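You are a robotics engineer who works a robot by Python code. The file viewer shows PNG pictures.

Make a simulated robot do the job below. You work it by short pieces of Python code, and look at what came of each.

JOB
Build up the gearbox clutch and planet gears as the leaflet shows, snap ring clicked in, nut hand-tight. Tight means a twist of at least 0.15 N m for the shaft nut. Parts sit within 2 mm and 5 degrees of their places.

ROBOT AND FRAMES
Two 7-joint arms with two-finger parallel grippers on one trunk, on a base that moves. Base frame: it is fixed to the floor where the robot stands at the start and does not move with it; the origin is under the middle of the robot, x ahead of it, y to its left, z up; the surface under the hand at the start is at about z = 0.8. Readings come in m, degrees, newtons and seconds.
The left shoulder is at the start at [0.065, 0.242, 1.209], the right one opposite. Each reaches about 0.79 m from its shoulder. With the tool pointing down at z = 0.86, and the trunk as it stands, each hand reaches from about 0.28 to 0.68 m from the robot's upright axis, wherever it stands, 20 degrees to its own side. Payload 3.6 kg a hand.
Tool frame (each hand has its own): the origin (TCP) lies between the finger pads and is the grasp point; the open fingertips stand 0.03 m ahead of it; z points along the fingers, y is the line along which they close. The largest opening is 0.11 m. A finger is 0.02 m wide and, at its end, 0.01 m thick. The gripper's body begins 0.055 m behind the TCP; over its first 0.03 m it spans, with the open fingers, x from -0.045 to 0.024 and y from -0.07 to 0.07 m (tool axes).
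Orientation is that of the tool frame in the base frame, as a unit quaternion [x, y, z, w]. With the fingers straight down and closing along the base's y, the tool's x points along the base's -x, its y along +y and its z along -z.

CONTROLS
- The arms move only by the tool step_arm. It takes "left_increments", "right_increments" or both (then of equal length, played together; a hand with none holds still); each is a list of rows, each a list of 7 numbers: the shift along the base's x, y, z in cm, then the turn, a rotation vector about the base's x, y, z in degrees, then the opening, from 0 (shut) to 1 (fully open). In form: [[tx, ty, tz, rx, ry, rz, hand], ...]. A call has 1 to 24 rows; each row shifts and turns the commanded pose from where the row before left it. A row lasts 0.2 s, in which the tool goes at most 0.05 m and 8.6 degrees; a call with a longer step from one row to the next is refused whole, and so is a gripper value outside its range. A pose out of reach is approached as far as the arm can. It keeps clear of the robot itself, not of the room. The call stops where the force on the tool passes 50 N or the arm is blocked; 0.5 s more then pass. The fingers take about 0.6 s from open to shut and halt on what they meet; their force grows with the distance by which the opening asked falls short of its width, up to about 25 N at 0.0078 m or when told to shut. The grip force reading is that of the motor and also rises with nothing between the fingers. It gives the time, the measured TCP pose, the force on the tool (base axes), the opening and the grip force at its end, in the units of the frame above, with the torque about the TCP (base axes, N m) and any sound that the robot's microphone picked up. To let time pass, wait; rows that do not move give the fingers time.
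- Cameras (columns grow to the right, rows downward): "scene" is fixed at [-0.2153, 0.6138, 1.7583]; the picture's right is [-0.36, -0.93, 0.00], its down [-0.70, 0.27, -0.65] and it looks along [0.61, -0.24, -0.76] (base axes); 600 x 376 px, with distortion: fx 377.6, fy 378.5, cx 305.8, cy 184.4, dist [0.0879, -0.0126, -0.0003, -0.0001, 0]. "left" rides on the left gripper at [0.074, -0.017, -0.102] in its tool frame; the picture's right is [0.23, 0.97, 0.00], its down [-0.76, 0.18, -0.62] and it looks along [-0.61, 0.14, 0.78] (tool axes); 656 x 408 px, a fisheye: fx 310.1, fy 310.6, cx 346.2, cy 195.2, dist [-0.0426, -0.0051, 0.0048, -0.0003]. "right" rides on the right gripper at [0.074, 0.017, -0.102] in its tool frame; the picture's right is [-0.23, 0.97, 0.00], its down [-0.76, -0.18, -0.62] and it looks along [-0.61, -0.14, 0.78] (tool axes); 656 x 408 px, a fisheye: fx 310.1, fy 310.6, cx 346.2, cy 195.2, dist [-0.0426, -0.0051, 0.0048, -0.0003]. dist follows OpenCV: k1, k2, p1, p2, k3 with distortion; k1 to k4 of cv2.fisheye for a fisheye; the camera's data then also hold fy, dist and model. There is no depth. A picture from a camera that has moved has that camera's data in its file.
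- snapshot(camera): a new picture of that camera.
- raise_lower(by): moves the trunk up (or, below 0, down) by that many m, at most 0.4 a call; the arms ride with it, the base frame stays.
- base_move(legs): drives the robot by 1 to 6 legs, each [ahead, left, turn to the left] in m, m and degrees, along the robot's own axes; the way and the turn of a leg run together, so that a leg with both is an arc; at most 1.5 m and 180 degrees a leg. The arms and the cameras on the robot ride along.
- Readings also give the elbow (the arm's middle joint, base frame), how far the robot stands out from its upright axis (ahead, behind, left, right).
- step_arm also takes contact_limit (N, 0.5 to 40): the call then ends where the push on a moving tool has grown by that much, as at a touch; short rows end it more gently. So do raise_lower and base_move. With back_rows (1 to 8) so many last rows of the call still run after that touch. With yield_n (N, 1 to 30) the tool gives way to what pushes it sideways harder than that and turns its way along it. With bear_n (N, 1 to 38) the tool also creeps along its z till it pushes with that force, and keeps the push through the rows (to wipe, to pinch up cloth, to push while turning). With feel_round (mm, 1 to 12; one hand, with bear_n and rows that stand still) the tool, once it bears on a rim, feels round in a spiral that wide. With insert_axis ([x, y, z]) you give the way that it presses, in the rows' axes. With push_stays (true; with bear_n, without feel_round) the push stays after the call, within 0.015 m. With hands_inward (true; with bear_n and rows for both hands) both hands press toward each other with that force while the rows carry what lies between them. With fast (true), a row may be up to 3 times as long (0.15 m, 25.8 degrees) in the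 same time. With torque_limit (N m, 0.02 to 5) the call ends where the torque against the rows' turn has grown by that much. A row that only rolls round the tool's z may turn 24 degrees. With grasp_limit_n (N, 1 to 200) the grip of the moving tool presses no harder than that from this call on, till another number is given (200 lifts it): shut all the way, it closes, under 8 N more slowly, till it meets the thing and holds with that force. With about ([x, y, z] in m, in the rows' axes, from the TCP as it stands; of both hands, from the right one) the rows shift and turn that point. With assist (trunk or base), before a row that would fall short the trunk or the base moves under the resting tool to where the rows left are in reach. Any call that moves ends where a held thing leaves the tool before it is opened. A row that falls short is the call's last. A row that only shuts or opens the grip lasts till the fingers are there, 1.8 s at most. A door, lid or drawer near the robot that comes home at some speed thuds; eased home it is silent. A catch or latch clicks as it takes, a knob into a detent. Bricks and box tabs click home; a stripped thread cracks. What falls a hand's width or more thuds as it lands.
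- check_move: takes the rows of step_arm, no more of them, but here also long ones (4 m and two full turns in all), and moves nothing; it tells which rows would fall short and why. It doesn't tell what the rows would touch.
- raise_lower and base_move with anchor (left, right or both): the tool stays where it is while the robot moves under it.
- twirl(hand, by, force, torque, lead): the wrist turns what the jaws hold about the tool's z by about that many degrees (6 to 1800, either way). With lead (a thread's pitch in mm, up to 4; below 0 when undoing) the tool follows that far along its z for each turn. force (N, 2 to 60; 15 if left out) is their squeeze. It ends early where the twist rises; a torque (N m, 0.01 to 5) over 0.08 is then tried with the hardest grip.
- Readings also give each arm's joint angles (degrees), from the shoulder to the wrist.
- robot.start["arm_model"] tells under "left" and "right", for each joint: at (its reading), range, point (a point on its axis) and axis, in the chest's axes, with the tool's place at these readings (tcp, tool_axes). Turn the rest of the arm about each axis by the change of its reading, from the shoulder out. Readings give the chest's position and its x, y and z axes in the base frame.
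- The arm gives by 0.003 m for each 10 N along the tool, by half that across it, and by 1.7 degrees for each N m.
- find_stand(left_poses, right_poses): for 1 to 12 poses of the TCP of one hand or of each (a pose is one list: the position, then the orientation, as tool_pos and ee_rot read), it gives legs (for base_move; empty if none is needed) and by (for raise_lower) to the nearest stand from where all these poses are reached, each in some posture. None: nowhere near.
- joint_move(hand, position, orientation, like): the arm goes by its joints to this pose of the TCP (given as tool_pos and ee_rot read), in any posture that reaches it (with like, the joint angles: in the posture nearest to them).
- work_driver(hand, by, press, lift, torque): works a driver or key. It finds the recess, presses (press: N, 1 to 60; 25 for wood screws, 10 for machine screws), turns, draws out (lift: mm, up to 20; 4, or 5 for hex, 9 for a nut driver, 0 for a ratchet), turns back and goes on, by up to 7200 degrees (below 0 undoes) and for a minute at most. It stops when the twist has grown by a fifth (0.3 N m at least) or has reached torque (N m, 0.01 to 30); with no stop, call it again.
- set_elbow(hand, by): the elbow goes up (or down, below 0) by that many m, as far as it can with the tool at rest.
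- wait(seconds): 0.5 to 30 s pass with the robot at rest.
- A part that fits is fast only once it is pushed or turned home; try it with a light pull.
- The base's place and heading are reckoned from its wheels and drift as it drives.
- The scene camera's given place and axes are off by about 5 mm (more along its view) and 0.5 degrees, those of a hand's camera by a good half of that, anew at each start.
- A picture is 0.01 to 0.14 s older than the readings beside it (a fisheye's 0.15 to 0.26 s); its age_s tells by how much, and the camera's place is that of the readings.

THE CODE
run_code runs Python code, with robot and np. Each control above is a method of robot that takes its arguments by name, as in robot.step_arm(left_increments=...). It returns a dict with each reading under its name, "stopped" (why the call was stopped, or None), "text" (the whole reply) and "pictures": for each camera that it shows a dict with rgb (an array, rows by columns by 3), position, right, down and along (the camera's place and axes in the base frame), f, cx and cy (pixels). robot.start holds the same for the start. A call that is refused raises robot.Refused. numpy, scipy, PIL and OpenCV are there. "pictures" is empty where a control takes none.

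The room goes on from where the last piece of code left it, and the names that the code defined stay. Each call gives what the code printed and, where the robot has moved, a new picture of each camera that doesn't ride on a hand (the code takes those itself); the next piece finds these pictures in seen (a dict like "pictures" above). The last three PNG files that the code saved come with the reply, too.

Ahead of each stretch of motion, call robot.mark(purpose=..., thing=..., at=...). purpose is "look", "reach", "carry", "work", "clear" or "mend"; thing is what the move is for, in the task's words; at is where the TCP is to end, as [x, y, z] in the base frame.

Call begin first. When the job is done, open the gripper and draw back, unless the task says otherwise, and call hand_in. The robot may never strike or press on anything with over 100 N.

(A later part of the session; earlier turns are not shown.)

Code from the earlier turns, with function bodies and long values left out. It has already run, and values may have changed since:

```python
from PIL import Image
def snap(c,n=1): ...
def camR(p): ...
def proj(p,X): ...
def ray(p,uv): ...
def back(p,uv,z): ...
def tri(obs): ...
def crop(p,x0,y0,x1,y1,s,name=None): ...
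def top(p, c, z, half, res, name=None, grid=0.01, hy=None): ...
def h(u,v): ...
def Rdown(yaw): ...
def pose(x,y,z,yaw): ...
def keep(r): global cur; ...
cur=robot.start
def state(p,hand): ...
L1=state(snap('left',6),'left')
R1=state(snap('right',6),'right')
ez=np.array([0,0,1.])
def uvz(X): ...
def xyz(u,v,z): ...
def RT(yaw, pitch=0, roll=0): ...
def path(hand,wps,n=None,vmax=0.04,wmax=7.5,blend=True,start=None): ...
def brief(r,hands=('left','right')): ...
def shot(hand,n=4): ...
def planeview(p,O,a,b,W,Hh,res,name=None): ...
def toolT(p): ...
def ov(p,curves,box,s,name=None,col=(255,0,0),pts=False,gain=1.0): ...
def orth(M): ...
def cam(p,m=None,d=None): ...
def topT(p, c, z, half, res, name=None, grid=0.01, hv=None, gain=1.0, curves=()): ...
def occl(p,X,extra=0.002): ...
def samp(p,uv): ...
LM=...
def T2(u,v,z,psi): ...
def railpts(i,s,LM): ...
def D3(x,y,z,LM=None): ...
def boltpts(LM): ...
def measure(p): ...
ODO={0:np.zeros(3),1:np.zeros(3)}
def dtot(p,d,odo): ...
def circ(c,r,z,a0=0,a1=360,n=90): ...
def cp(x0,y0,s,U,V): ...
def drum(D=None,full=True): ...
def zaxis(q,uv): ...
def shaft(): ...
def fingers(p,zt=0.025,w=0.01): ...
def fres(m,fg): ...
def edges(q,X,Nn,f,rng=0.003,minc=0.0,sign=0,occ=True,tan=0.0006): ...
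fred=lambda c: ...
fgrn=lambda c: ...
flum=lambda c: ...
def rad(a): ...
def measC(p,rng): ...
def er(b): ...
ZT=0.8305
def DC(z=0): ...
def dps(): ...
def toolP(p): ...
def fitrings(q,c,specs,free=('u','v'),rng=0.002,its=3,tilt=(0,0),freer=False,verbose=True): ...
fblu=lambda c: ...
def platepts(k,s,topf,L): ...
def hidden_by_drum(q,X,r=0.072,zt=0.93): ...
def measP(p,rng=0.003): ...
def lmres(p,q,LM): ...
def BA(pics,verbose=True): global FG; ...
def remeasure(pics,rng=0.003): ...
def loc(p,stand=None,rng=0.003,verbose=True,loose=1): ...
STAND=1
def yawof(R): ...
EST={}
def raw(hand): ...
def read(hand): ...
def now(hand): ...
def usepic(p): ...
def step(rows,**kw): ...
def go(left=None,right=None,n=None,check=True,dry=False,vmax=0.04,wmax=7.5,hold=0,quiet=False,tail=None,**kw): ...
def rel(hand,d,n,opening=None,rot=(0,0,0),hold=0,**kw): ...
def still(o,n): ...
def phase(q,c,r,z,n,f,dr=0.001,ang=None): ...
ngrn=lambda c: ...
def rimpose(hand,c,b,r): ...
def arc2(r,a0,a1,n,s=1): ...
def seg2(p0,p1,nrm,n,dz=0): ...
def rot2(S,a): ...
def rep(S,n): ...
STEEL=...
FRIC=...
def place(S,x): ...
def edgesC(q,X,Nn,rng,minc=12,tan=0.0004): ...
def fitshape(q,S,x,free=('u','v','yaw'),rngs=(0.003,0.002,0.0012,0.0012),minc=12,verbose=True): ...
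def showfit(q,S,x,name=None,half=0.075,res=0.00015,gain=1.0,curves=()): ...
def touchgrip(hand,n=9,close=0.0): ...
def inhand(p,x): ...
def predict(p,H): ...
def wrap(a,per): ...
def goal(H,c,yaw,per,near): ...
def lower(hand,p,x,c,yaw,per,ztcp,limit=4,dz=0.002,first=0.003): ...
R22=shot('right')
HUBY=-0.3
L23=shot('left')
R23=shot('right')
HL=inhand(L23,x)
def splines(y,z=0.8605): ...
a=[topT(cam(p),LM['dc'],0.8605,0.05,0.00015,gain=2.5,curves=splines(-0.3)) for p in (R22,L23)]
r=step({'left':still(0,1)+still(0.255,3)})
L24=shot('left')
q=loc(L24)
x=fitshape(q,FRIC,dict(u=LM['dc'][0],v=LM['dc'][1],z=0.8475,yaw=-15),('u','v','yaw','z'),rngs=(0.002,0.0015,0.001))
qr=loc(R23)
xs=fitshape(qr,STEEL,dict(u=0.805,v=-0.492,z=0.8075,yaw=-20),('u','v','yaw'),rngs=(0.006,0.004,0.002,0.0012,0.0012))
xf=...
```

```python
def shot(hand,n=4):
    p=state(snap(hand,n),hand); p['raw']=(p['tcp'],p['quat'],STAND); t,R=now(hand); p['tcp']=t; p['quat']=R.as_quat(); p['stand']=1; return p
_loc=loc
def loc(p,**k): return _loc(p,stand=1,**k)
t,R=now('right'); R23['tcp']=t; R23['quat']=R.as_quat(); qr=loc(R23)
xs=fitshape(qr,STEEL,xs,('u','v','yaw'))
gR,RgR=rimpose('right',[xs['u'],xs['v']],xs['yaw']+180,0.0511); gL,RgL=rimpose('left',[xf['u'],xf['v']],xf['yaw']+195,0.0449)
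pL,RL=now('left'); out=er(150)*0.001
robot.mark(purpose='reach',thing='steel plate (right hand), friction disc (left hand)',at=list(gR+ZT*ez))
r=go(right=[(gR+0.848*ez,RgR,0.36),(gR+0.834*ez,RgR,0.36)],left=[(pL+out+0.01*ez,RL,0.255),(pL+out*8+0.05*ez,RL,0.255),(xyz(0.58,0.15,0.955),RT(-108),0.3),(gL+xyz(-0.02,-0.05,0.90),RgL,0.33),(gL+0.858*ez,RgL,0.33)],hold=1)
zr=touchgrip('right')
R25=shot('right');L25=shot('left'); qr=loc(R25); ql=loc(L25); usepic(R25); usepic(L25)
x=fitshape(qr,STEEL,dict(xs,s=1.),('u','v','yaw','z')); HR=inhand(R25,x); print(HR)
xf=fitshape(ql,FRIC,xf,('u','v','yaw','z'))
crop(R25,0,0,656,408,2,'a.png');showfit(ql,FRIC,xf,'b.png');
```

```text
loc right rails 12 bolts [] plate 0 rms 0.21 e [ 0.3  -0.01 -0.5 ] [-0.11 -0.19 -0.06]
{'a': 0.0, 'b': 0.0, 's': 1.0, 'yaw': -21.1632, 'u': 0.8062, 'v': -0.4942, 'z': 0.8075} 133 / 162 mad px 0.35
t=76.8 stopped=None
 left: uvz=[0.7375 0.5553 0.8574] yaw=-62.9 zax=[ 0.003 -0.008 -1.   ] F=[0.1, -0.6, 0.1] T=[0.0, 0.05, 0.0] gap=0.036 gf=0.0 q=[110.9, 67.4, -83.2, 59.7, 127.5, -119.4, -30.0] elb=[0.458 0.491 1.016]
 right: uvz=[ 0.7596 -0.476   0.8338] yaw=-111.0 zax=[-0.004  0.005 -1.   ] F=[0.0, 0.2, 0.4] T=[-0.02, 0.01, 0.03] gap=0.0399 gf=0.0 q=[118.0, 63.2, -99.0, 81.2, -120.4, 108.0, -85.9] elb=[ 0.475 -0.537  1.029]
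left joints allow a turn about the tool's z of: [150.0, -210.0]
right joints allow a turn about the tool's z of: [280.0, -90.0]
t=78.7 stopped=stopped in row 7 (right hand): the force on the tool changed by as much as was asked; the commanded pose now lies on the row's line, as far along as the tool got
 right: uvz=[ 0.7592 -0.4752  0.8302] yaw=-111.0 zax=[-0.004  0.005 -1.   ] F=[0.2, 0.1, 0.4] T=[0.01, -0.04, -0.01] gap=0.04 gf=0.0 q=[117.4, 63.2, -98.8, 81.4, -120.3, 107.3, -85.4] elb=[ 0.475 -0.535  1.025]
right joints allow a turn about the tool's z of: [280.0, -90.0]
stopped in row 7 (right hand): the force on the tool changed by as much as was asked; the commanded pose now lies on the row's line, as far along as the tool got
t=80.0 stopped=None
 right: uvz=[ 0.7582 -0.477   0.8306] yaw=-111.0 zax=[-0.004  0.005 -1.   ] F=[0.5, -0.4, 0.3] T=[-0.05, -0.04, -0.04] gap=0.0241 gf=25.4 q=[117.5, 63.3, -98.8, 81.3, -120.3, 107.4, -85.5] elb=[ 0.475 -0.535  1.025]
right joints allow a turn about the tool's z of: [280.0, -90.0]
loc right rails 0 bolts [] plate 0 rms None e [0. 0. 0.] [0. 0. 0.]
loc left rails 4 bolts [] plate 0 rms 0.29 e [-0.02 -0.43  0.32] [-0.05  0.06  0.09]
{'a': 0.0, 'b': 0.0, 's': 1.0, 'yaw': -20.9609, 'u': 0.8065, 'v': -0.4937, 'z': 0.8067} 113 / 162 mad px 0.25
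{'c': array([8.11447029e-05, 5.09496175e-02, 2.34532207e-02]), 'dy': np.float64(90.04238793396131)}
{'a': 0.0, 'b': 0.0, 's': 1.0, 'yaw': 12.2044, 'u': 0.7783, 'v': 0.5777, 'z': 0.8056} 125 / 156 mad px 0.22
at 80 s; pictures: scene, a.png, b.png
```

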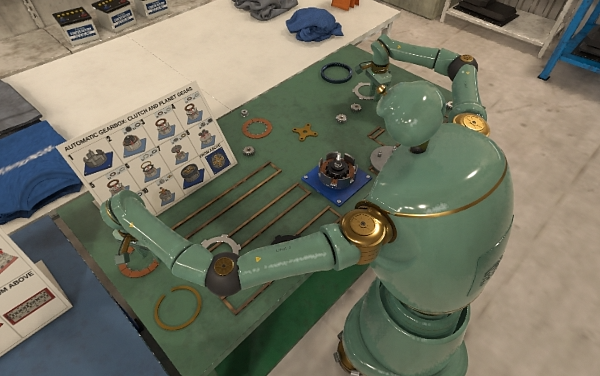

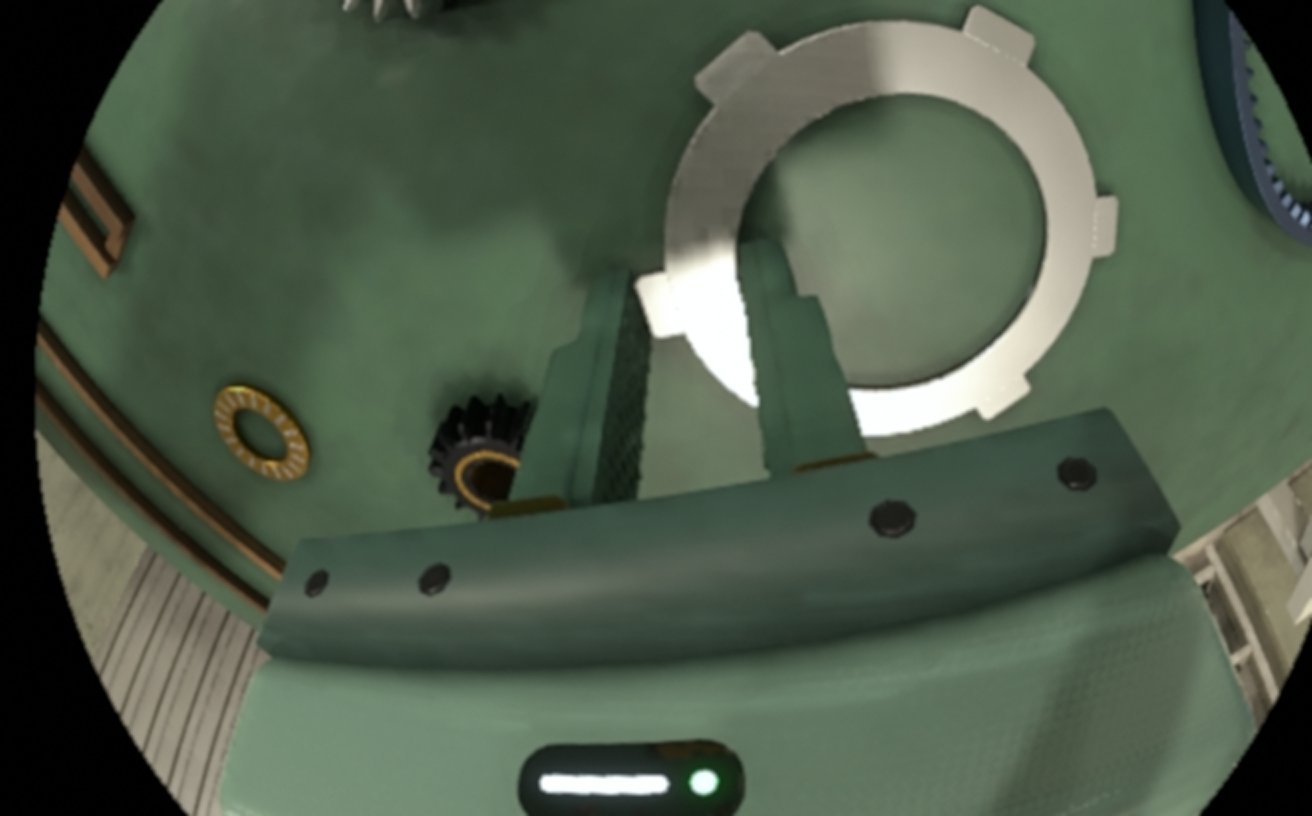

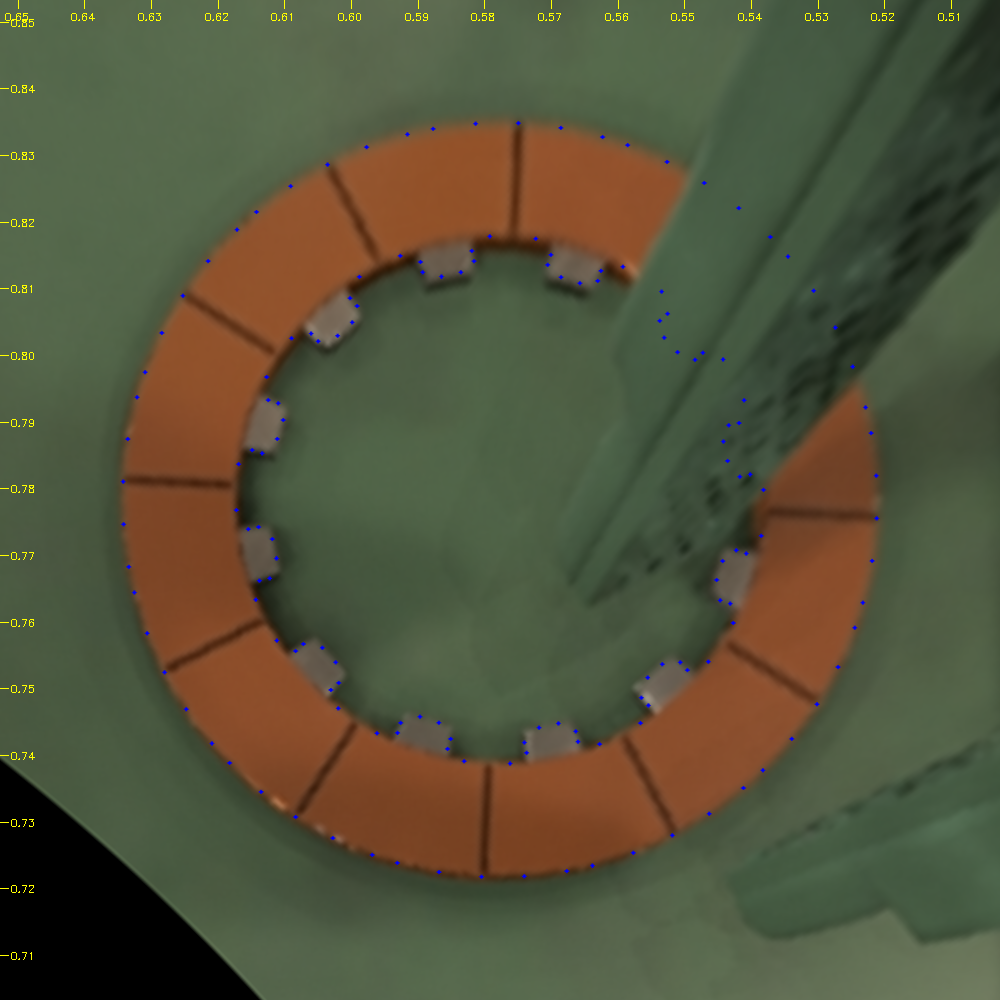

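```python
gL,RgL=rimpose('left',[xf['u'],xf['v']],xf['yaw']+195,0.0449)
g,Rg=goal(HR,LM['dc'],dps(),60,-150); pR,RR=now('right')
robot.mark(purpose='carry',thing='steel plate',at=list(g+0.891*ez))
r=go(right=[(pR+0.055*ez,RR),(0.5*pR*[1,1,0]+0.5*g+0.962*ez,RT(-132)),(g+0.966*ez,Rg)],left=[(gL+0.846*ez,RgL,0.32),(gL+0.8345*ez,RgL,0.32)],vmax=0.04,tail={'right':still(0,1)+[[0,0,-1.5,0,0,0,0]]*4},hold=2)
R26=shot('right'); q=loc(R26); x=fitshape(q,STEEL,predict(R26,HR),('u','v','yaw','a','b'))
assert np.hypot(x['u']-LM['dc'][0],x['v']-LM['dc'][1])<0.003 and abs(x['a'])+abs(x['b'])<0.04
r=lower('right',R26,x,LM['dc'],dps(),60,0.8915)
assert not r['stopped']
robot.mark(purpose='clear',thing='steel plate',at=list(now('right')[0]+0.07*ez))
r=step({'right':still(0.28,3)}); brief(r,['right'])
R27=shot('right'); q=loc(R27); usepic(R27)
x=fitshape(q,STEEL,dict(u=LM['dc'][0],v=LM['dc'][1],z=0.8505,yaw=0),('u','v','yaw','z'),rngs=(0.002,0.0015,0.001))
ov(q,[],(270,0,600,240),4,'a.png',gain=1.2); showfit(q,STEEL,x,'b.png');
```

```text
t=84.7 stopped=None
 left: uvz=[0.7391 0.557  0.8322] yaw=-62.9 zax=[ 0.003 -0.006 -1.   ] F=[0.2, 0.7, -0.2] T=[0.0, -0.03, 0.02] gap=0.036 gf=0.1 q=[107.3, 67.5, -82.9, 59.8, 124.9, -114.4, -32.9] elb=[0.458 0.491 1.008]
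 right: uvz=[0.5507 0.0121 0.9038] yaw=-150.3 zax=[ 0.    -0.004 -1.   ] F=[-0.8, -0.5, -1.1] T=[0.02, 0.07, 0.0] gap=0.0241 gf=25.2 q=[113.5, 3.5, -76.9, 112.9, -125.8, 126.0, 36.4] elb=[ 0.619 -0.262  1.036]
left joints allow a turn about the tool's z of: [140.0, -210.0]
right joints allow a turn about the tool's z of: [160.0, -210.0]
loc right rails 29 bolts [] plate 14 rms 0.27 e [ 0.05 -0.23 -0.53] [-0.21 -0.02 -0.12]
{'a': 0.003, 'b': -0.0103, 's': 1.0, 'yaw': -60.3885, 'u': 0.5769, 'v': -0.0328, 'z': 0.8818} 107 / 162 mad px 0.27
corr [-0.06  0.13  0.  ] -0.02
t=86.5 stopped=None
 right: uvz=[0.5502 0.0099 0.8912] yaw=-150.4 zax=[ 0.004 -0.004 -1.   ] F=[3.7, 0.3, -0.8] T=[0.08, -0.01, -0.07] gap=0.0241 gf=25.2 q=[112.2, 3.6, -78.2, 113.4, -126.9, 124.9, 37.2] elb=[ 0.622 -0.261  1.032]
right joints allow a turn about the tool's z of: [160.0, -220.0]
t=87.5 stopped=None
 right: uvz=[0.5499 0.0096 0.8912] yaw=-150.4 zax=[ 0.002 -0.006 -1.   ] F=[-0.8, -0.4, 0.7] T=[-0.02, 0.03, -0.01] gap=0.0309 gf=0.1 q=[112.2, 3.7, -78.2, 113.4, -126.8, 124.9, 37.2] elb=[ 0.622 -0.261  1.032]
right joints allow a turn about the tool's z of: [160.0, -220.0]
loc right rails 28 bolts [] plate 14 rms 0.26 e [0.28 1.   0.05] [-0.05  0.   -0.15]
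{'a': 0.0, 'b': 0.0, 's': 1.0, 'yaw': -1.1467, 'u': 0.5772, 'v': -0.0321, 'z': 0.8508} 101 / 162 mad px 0.32
at 88 s; pictures: scene, a.png, b.png
```

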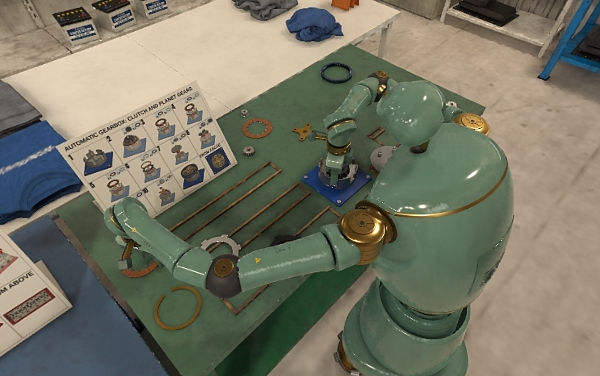

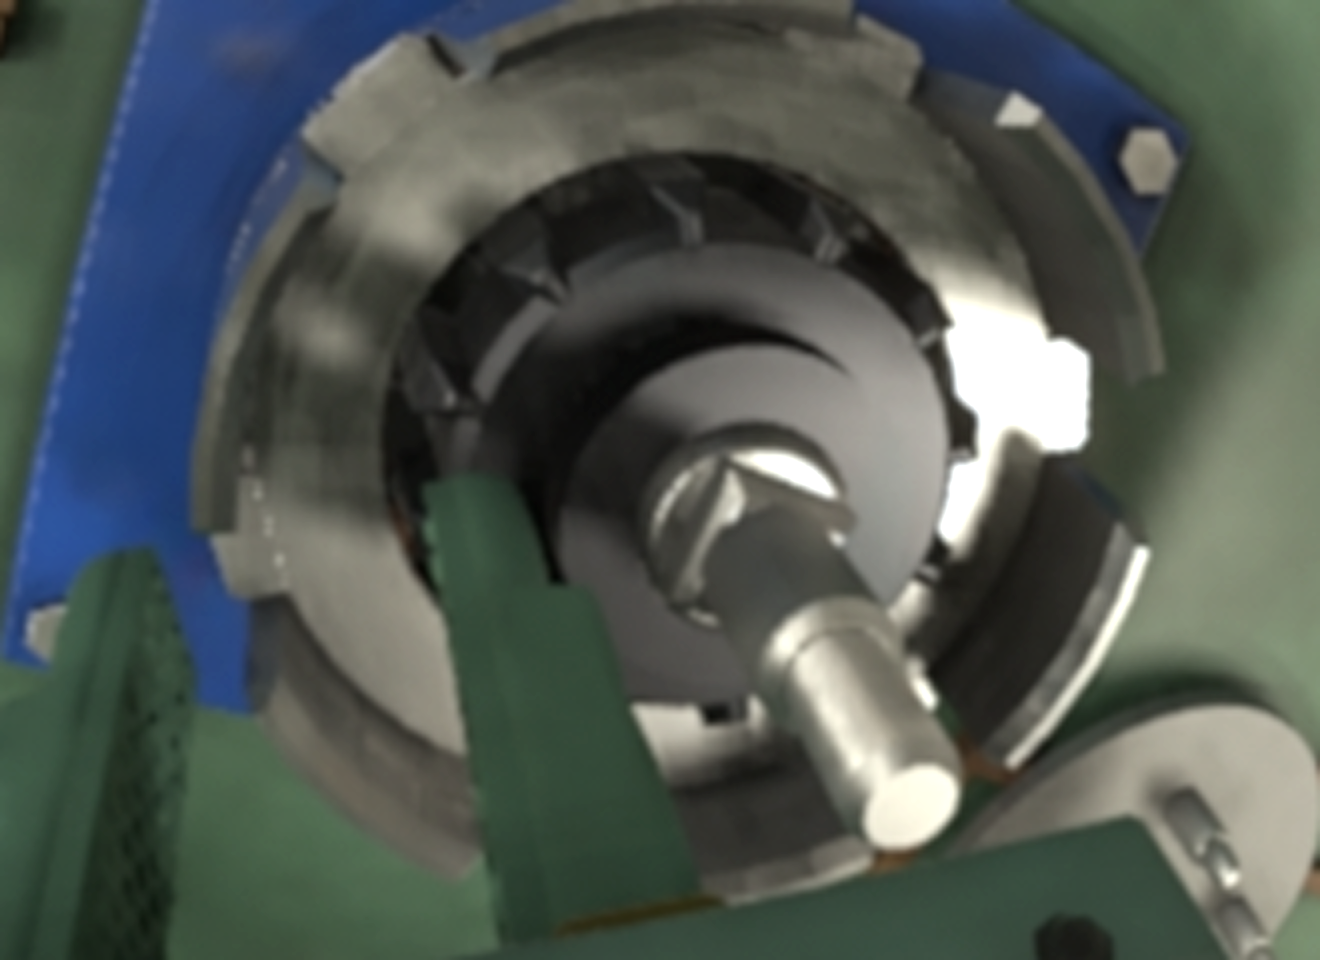

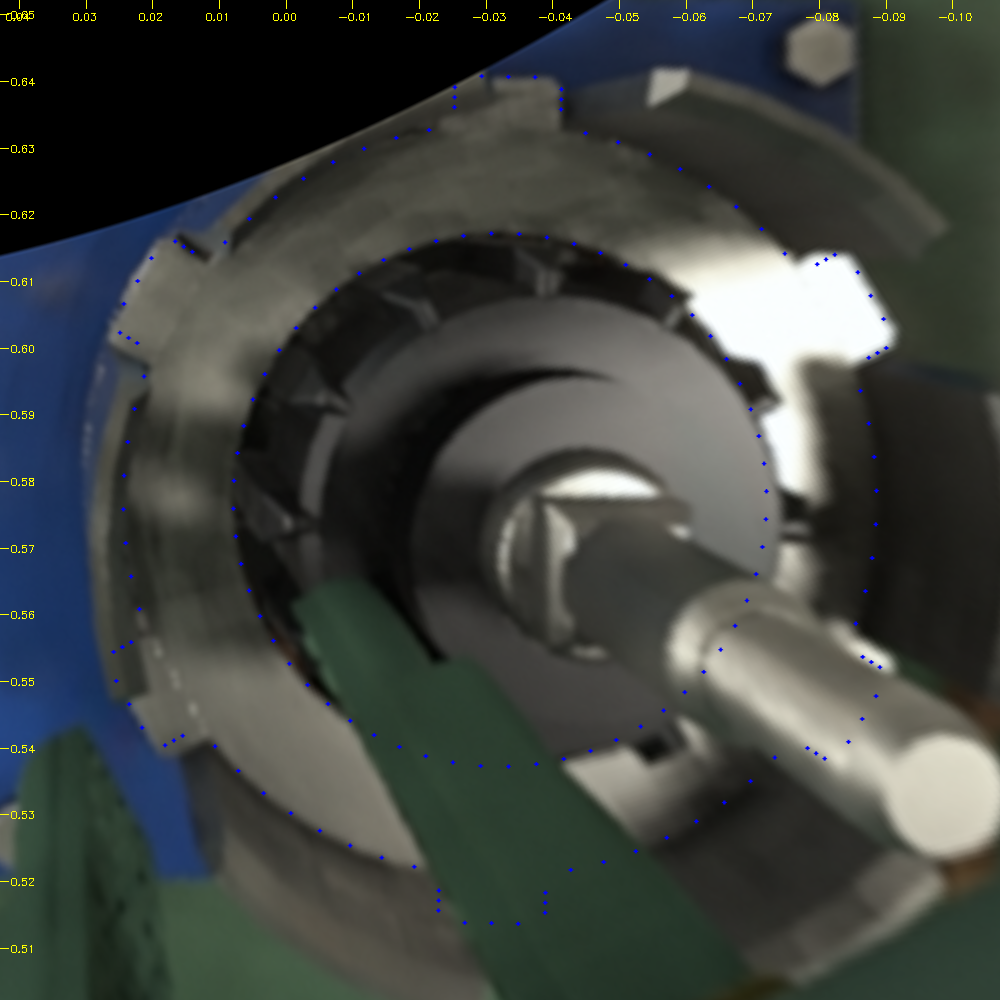

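```python
robot.mark(purpose='reach',thing='friction disc',at=list(gL+ZT*ez))
zl=touchgrip('left')
L28=shot('left'); ql=loc(L28); usepic(L28); x=fitshape(ql,FRIC,xf,('u','v','yaw','z')); HL=inhand(L28,x); print(HL)
assert 0.021<cur['left_finger_gap']<0.025
g,Rg=goal(HL,LM['dc'],HUBY+15,30,-120); pL,RL=now('left'); pR,RR=now('right')
robot.mark(purpose='carry',thing='friction disc',at=list(g+0.902*ez))
r=go(left=[(pL+0.05*ez,RL),(xyz(0.62,0.30,0.955),RT(-90)),(g+0.968*ez,Rg)],right=[(pR+0.075*ez,RR,0.28),(xyz(0.62,-0.13,0.97),RT(-140),0.3),(xyz(0.76,-0.30,0.95),RT(-125),0.33)],tail={'left':still(0,1)+[[0,0,-1.45,0,0,0,0]]*4},hold=2)
L29=shot('left'); q=loc(L29); x=fitshape(q,FRIC,predict(L29,HL),('u','v','yaw','a','b'))
a=[topT(cam(p),LM['dc'],0.8605,0.05,0.00015,gain=2.5,curves=splines(-0.3)) for p in (R27,L29)]
Image.fromarray(np.hstack(a)).save('a.png')
showfit(q,FRIC,x,'b.png');
```

```text
t=89.1 stopped=stopped in row 5 (left hand): the force on the tool changed by as much as was asked; the commanded pose now lies on the row's line, as far along as the tool got
 left: uvz=[0.7392 0.557  0.8301] yaw=-62.9 zax=[ 0.003 -0.006 -1.   ] F=[0.7, -0.3, 0.5] T=[-0.01, 0.01, 0.0] gap=0.036 gf=0.1 q=[106.8, 67.5, -82.8, 59.9, 124.6, -113.9, -33.1] elb=[0.457 0.492 1.004]
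left joints allow a turn about the tool's z of: [140.0, -210.0]
stopped in row 5 (left hand): the force on the tool changed by as much as was asked; the commanded pose now lies on the row's line, as far along as the tool got
t=90.2 stopped=None
 left: uvz=[0.7387 0.557  0.8303] yaw=-62.9 zax=[ 0.001 -0.004 -1.   ] F=[0.6, 0.1, 3.1] T=[0.0, 0.04, 0.01] gap=0.0226 gf=25.4 q=[106.8, 67.5, -82.8, 59.9, 124.7, -114.0, -33.0] elb=[0.457 0.492 1.004]
left joints allow a turn about the tool's z of: [140.0, -210.0]
loc left rails 3 bolts [] plate 0 rms 0.57 e [-0.07 -0.68  0.73] [-0.06  0.09  0.11]
{'a': 0.0, 'b': 0.0, 's': 1.0, 'yaw': 11.7515, 'u': 0.7792, 'v': 0.5763, 'z': 0.8056} 110 / 156 mad px 0.23
{'c': array([-0.00057284,  0.04492853,  0.02532602]), 'dy': np.float64(74.50315241740076)}
t=95.5 stopped=None
 left: uvz=[ 0.5395 -0.0097  0.9087] yaw=-120.1 zax=[ 0.004  0.001 -1.   ] F=[0.1, -0.6, -1.4] T=[0.0, 0.02, -0.01] gap=0.0226 gf=24.8 q=[123.8, 16.1, -83.9, 124.8, 142.3, -110.2, 25.1] elb=[0.605 0.271 1.09 ]
 right: uvz=[ 0.7606 -0.2996  0.9503] yaw=-124.5 zax=[-0.004  0.001 -1.   ] F=[-0.3, 0.1, 0.1] T=[-0.02, -0.03, 0.04] gap=0.0363 gf=0.0 q=[128.9, 45.6, -94.9, 88.6, -119.4, 123.3, -54.8] elb=[ 0.536 -0.473  1.09 ]
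left joints allow a turn about the tool's z of: [230.0, -190.0]
right joints allow a turn about the tool's z of: [250.0, -120.0]
loc left rails 0 bolts [3] plate 15 rms 0.54 e [-0.09  1.01  0.7 ] [ 0.07 -0.01 -0.07]
{'a': 0.0061, 'b': 0.0074, 's': 1.0, 'yaw': -45.3263, 'u': 0.5772, 'v': -0.032, 'z': 0.8849} 107 / 156 mad px 0.28
at 96 s; pictures: scene, a.png, b.png
```

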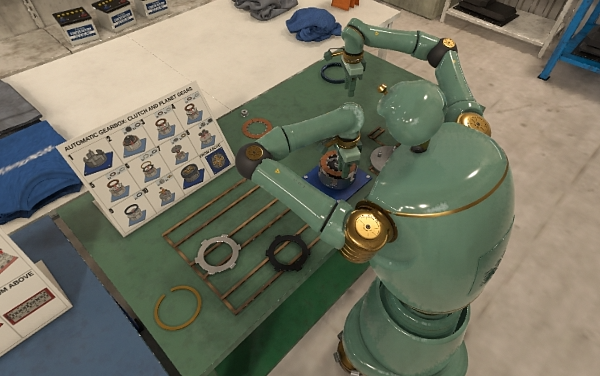

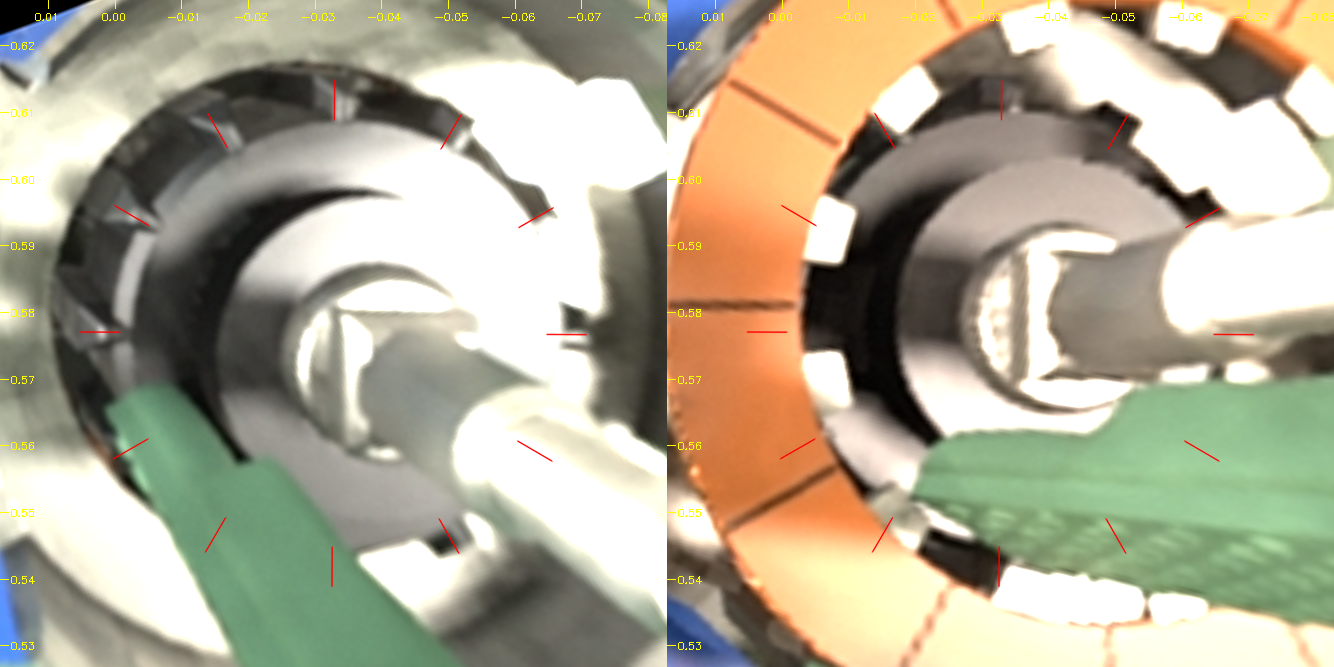

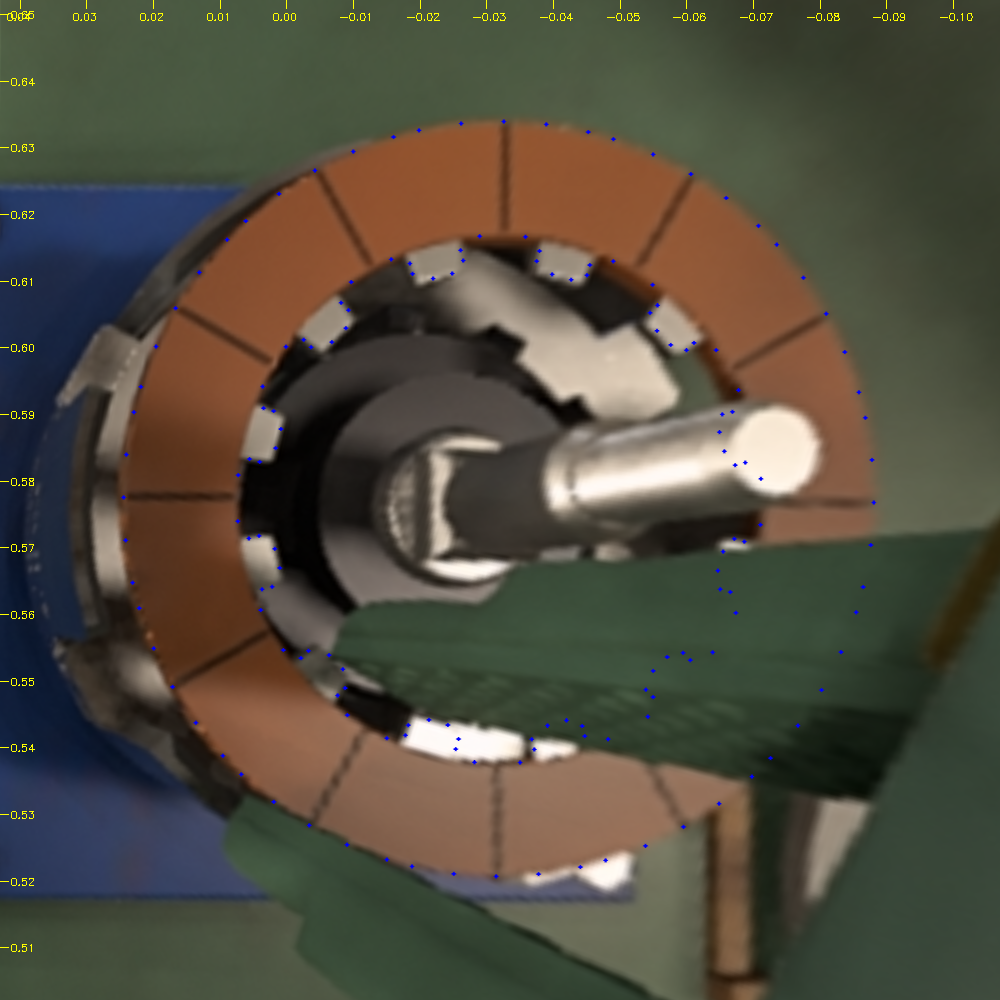

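```python
r=lower('left',L29,x,LM['dc'],HUBY+15,30,0.9018,dz=0.003)
assert not r['stopped']
robot.mark(purpose='clear',thing='friction disc',at=list(now('left')[0]+0.065*ez))
r=step({'left':still(0.255,3)}); brief(r,['left'])
L30=shot('left'); q=loc(L30); usepic(L30)
x=fitshape(q,FRIC,dict(u=LM['dc'][0],v=LM['dc'][1],z=0.8525,yaw=-15),('u','v','yaw','z'),rngs=(0.002,0.0015,0.001))
ov(q,[],(270,0,600,260),4,'a.png',gain=1.2); showfit(q,FRIC,x,'b.png');
xf3=fitshape(cam(R1),FRIC,dict(u=0.9619,v=-0.0166,z=0.8065,yaw=phase(cam(R1),[0.9619,-0.0166],0.037,0.806,12,flum)[0]),('u','v','yaw'),minc=4)
showfit(cam(R1),FRIC,xf3,'c.png');
```

```text
corr [-0.33 -0.78  0.  ] 0.03
t=96.5 stopped=None
 left: uvz=[ 0.5372 -0.0107  0.9018] yaw=-120.1 zax=[ 0.004  0.001 -1.   ] F=[-0.3, -0.2, -0.2] T=[0.0, 0.01, -0.03] gap=0.0226 gf=25.2 q=[122.9, 15.8, -83.7, 125.3, 141.5, -110.6, 26.1] elb=[0.609 0.271 1.083]
left joints allow a turn about the tool's z of: [230.0, -190.0]
t=97.4 stopped=None
 left: uvz=[ 0.5377 -0.0108  0.9014] yaw=-120.1 zax=[ 0.002  0.001 -1.   ] F=[0.2, -0.7, -0.3] T=[0.01, 0.01, 0.02] gap=0.0279 gf=0.0 q=[122.8, 15.8, -83.8, 125.2, 141.4, -110.6, 26.0] elb=[0.609 0.271 1.083]
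left joints allow a turn about the tool's z of: [230.0, -190.0]
loc left rails 0 bolts [3] plate 15 rms 0.31 e [0.08 0.39 0.13] [ 0.02 -0.01 -0.06]
{'a': 0.0, 'b': 0.0, 's': 1.0, 'yaw': -15.1752, 'u': 0.578, 'v': -0.033, 'z': 0.8524} 92 / 156 mad px 0.32
{'a': 0.0, 'b': 0.0, 's': 1.0, 'yaw': -4.2275, 'u': 0.9627, 'v': -0.017, 'z': 0.8065} 61 / 156 mad px 0.06
at 97 s; pictures: scene, a.png, b.png, c.png
```

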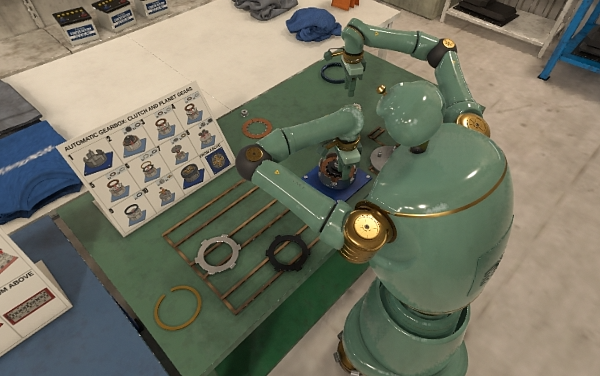

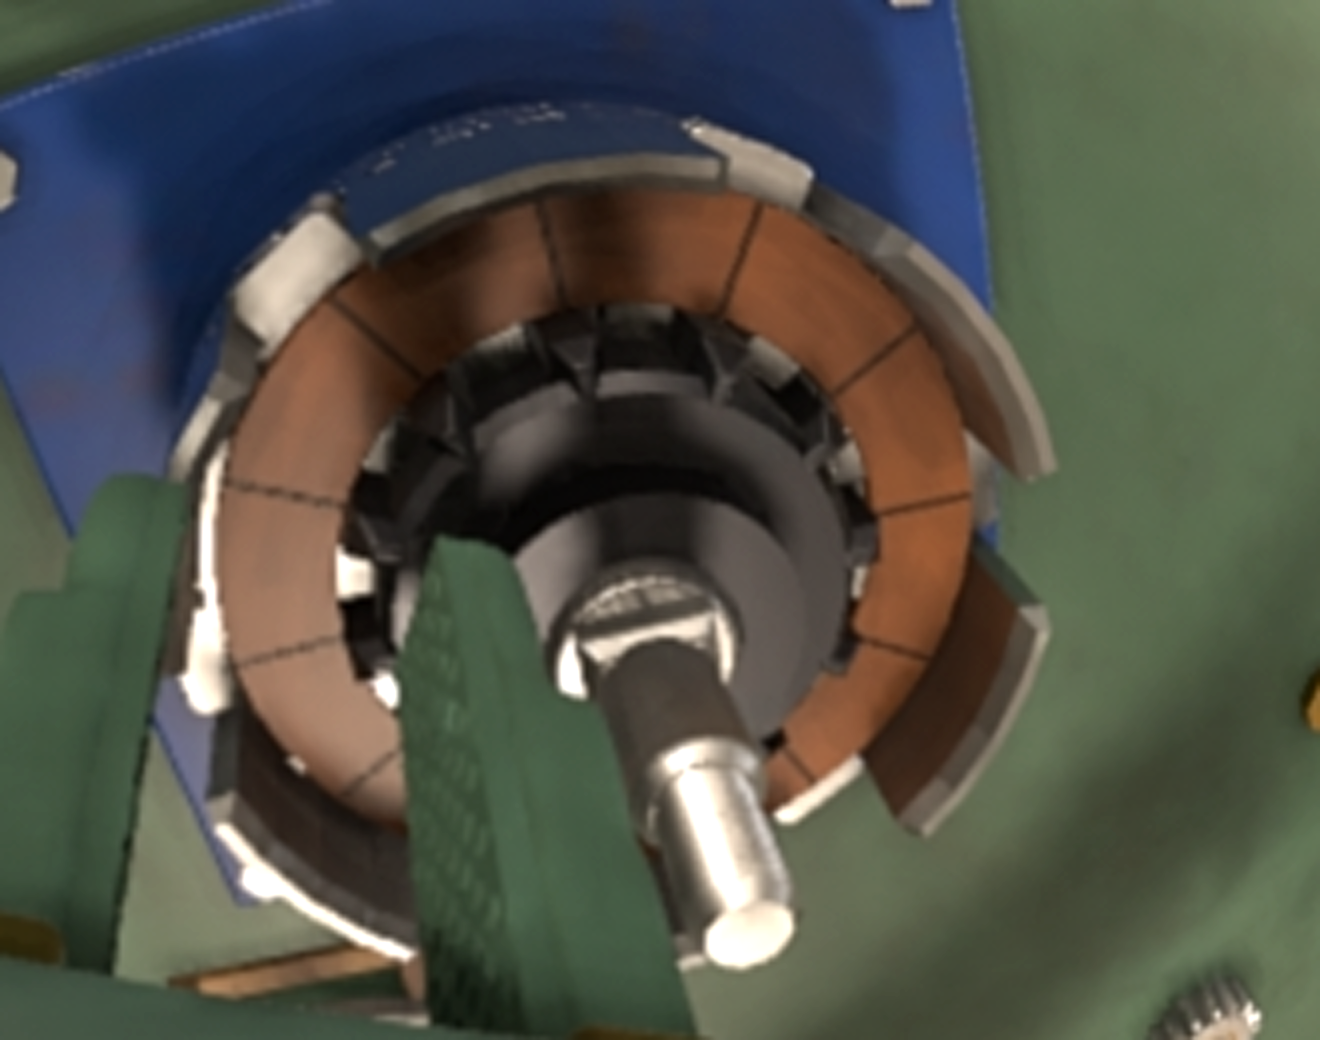

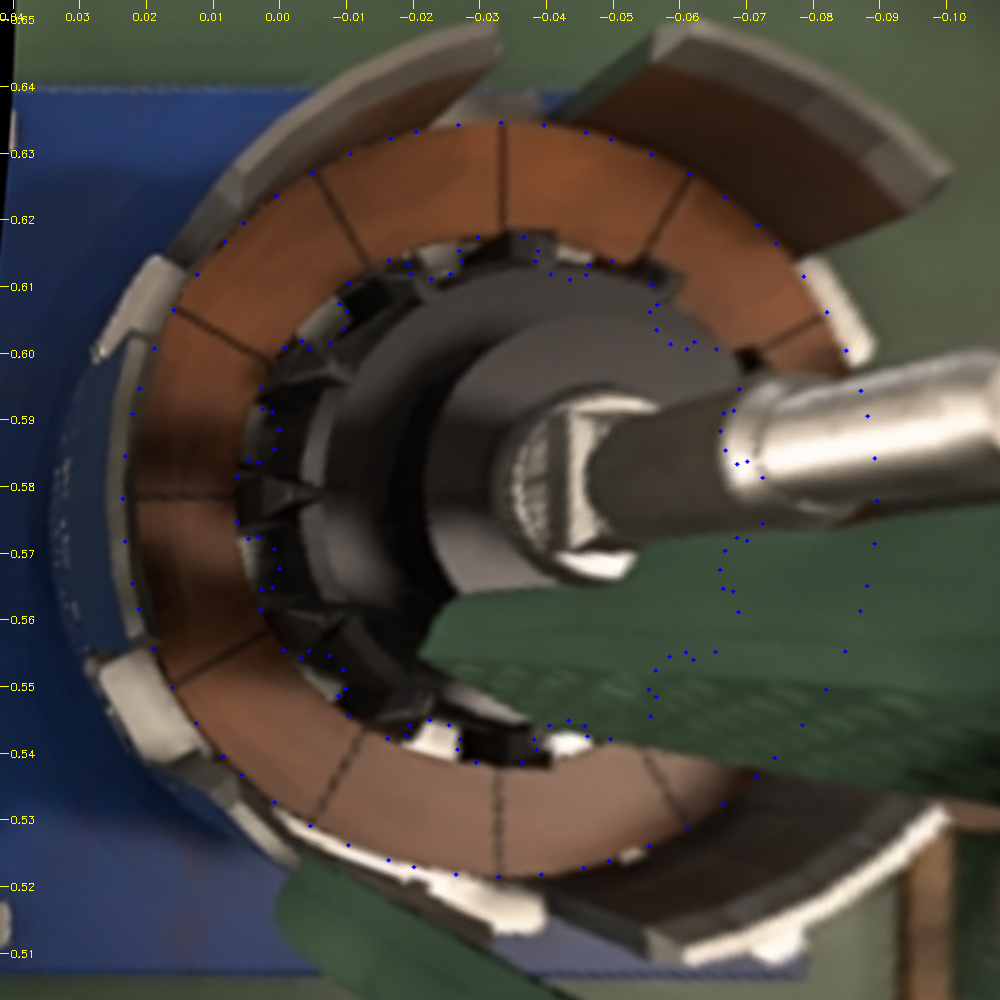

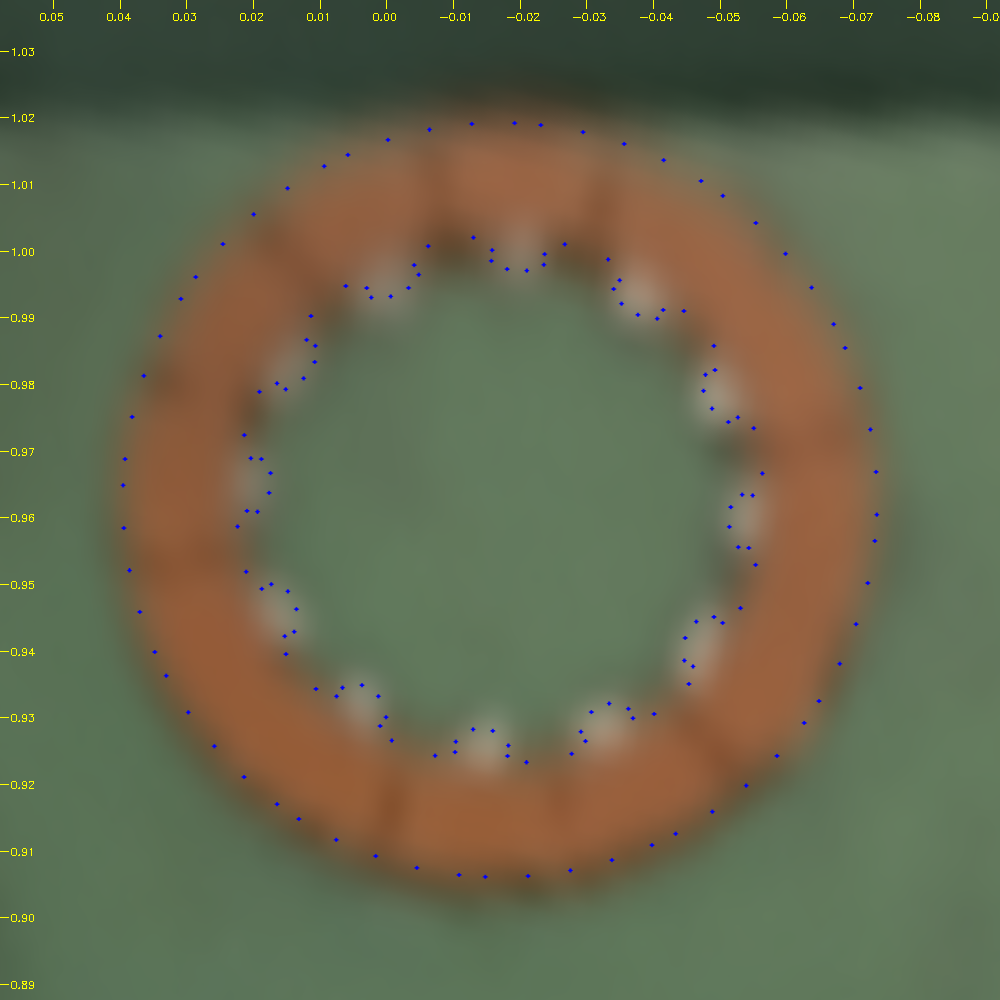

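```python
pL,RL=now('left')
robot.mark(purpose='reach',thing='steel plate (left hand), far friction disc (right hand)',at=list(xyz(0.585,0.44,0.838)))
r=go(left=[(pL+er(150)*0.008+0.05*ez,RL,0.255),(xyz(0.60,0.10,0.965),RT(-125),0.38)])
def rebase(r,k):
    global STAND
    ODO[k]=ODO[STAND].copy(); STAND=k; EST.clear(); brief(r); print(r['robot x, y, heading'],uvz(np.r_[r['robot x, y, heading'][:2],0]).round(4),r['stands out'])
r=keep(robot.base_move(legs=[[0,0,25]])); rebase(r,2)
r=keep(robot.wait(seconds=0.5))
L31=shot('left');R31=shot('right')
ql=loc(L31,loose=5,rng=0.006); qr=loc(R31,loose=5,rng=0.006)
crop(L31,0,0,656,408,2,'a.png');crop(R31,0,0,656,408,2,'b.png');
```

```text
t=99.6 stopped=None
 left: uvz=[0.5996 0.1003 0.9647] yaw=-124.9 zax=[ 0.003 -0.003 -1.   ] F=[0.1, 0.3, 0.3] T=[-0.03, 0.01, 0.02] gap=0.0413 gf=0.0 q=[127.0, 37.8, -78.9, 122.1, 156.8, -124.9, 6.7] elb=[0.563 0.382 1.094]
left joints allow a turn about the tool's z of: [190.0, -200.0]
t=101.3 stopped=None
 left: uvz=[0.5069 0.2701 0.9637] yaw=-99.9 zax=[ 0.006 -0.003 -1.   ] F=[0.0, -0.9, 0.0] T=[-0.01, 0.02, -0.02] gap=0.0413 gf=0.1 q=[126.9, 37.7, -78.9, 122.2, 156.7, -124.8, 6.7] elb=[0.353 0.508 1.089]
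 right: uvz=[ 0.82   -0.0267  0.9496] yaw=-99.8 zax=[-0.003 -0.004 -1.   ] F=[0.9, 0.0, -0.3] T=[0.01, -0.02, -0.03] gap=0.0363 gf=0.1 q=[129.7, 45.7, -95.0, 88.8, -119.4, 123.9, -55.0] elb=[ 0.692 -0.281  1.089]
[0.1665, 0.0461, 50.2] [ 0.1702 -0.0295  0.    ] [0.673, 0.306, 0.475, 0.513]
loc left rails 77 bolts [] plate 0 rms 0.12 e [-0.98 -1.46  0.64] [ 0.09  0.11 -0.08]
loc right rails 29 bolts [0] plate 30 rms 0.32 e [0.92 2.96 1.85] [-0.61  0.23  0.01]
at 102 s; pictures: scene, a.png, b.png
```

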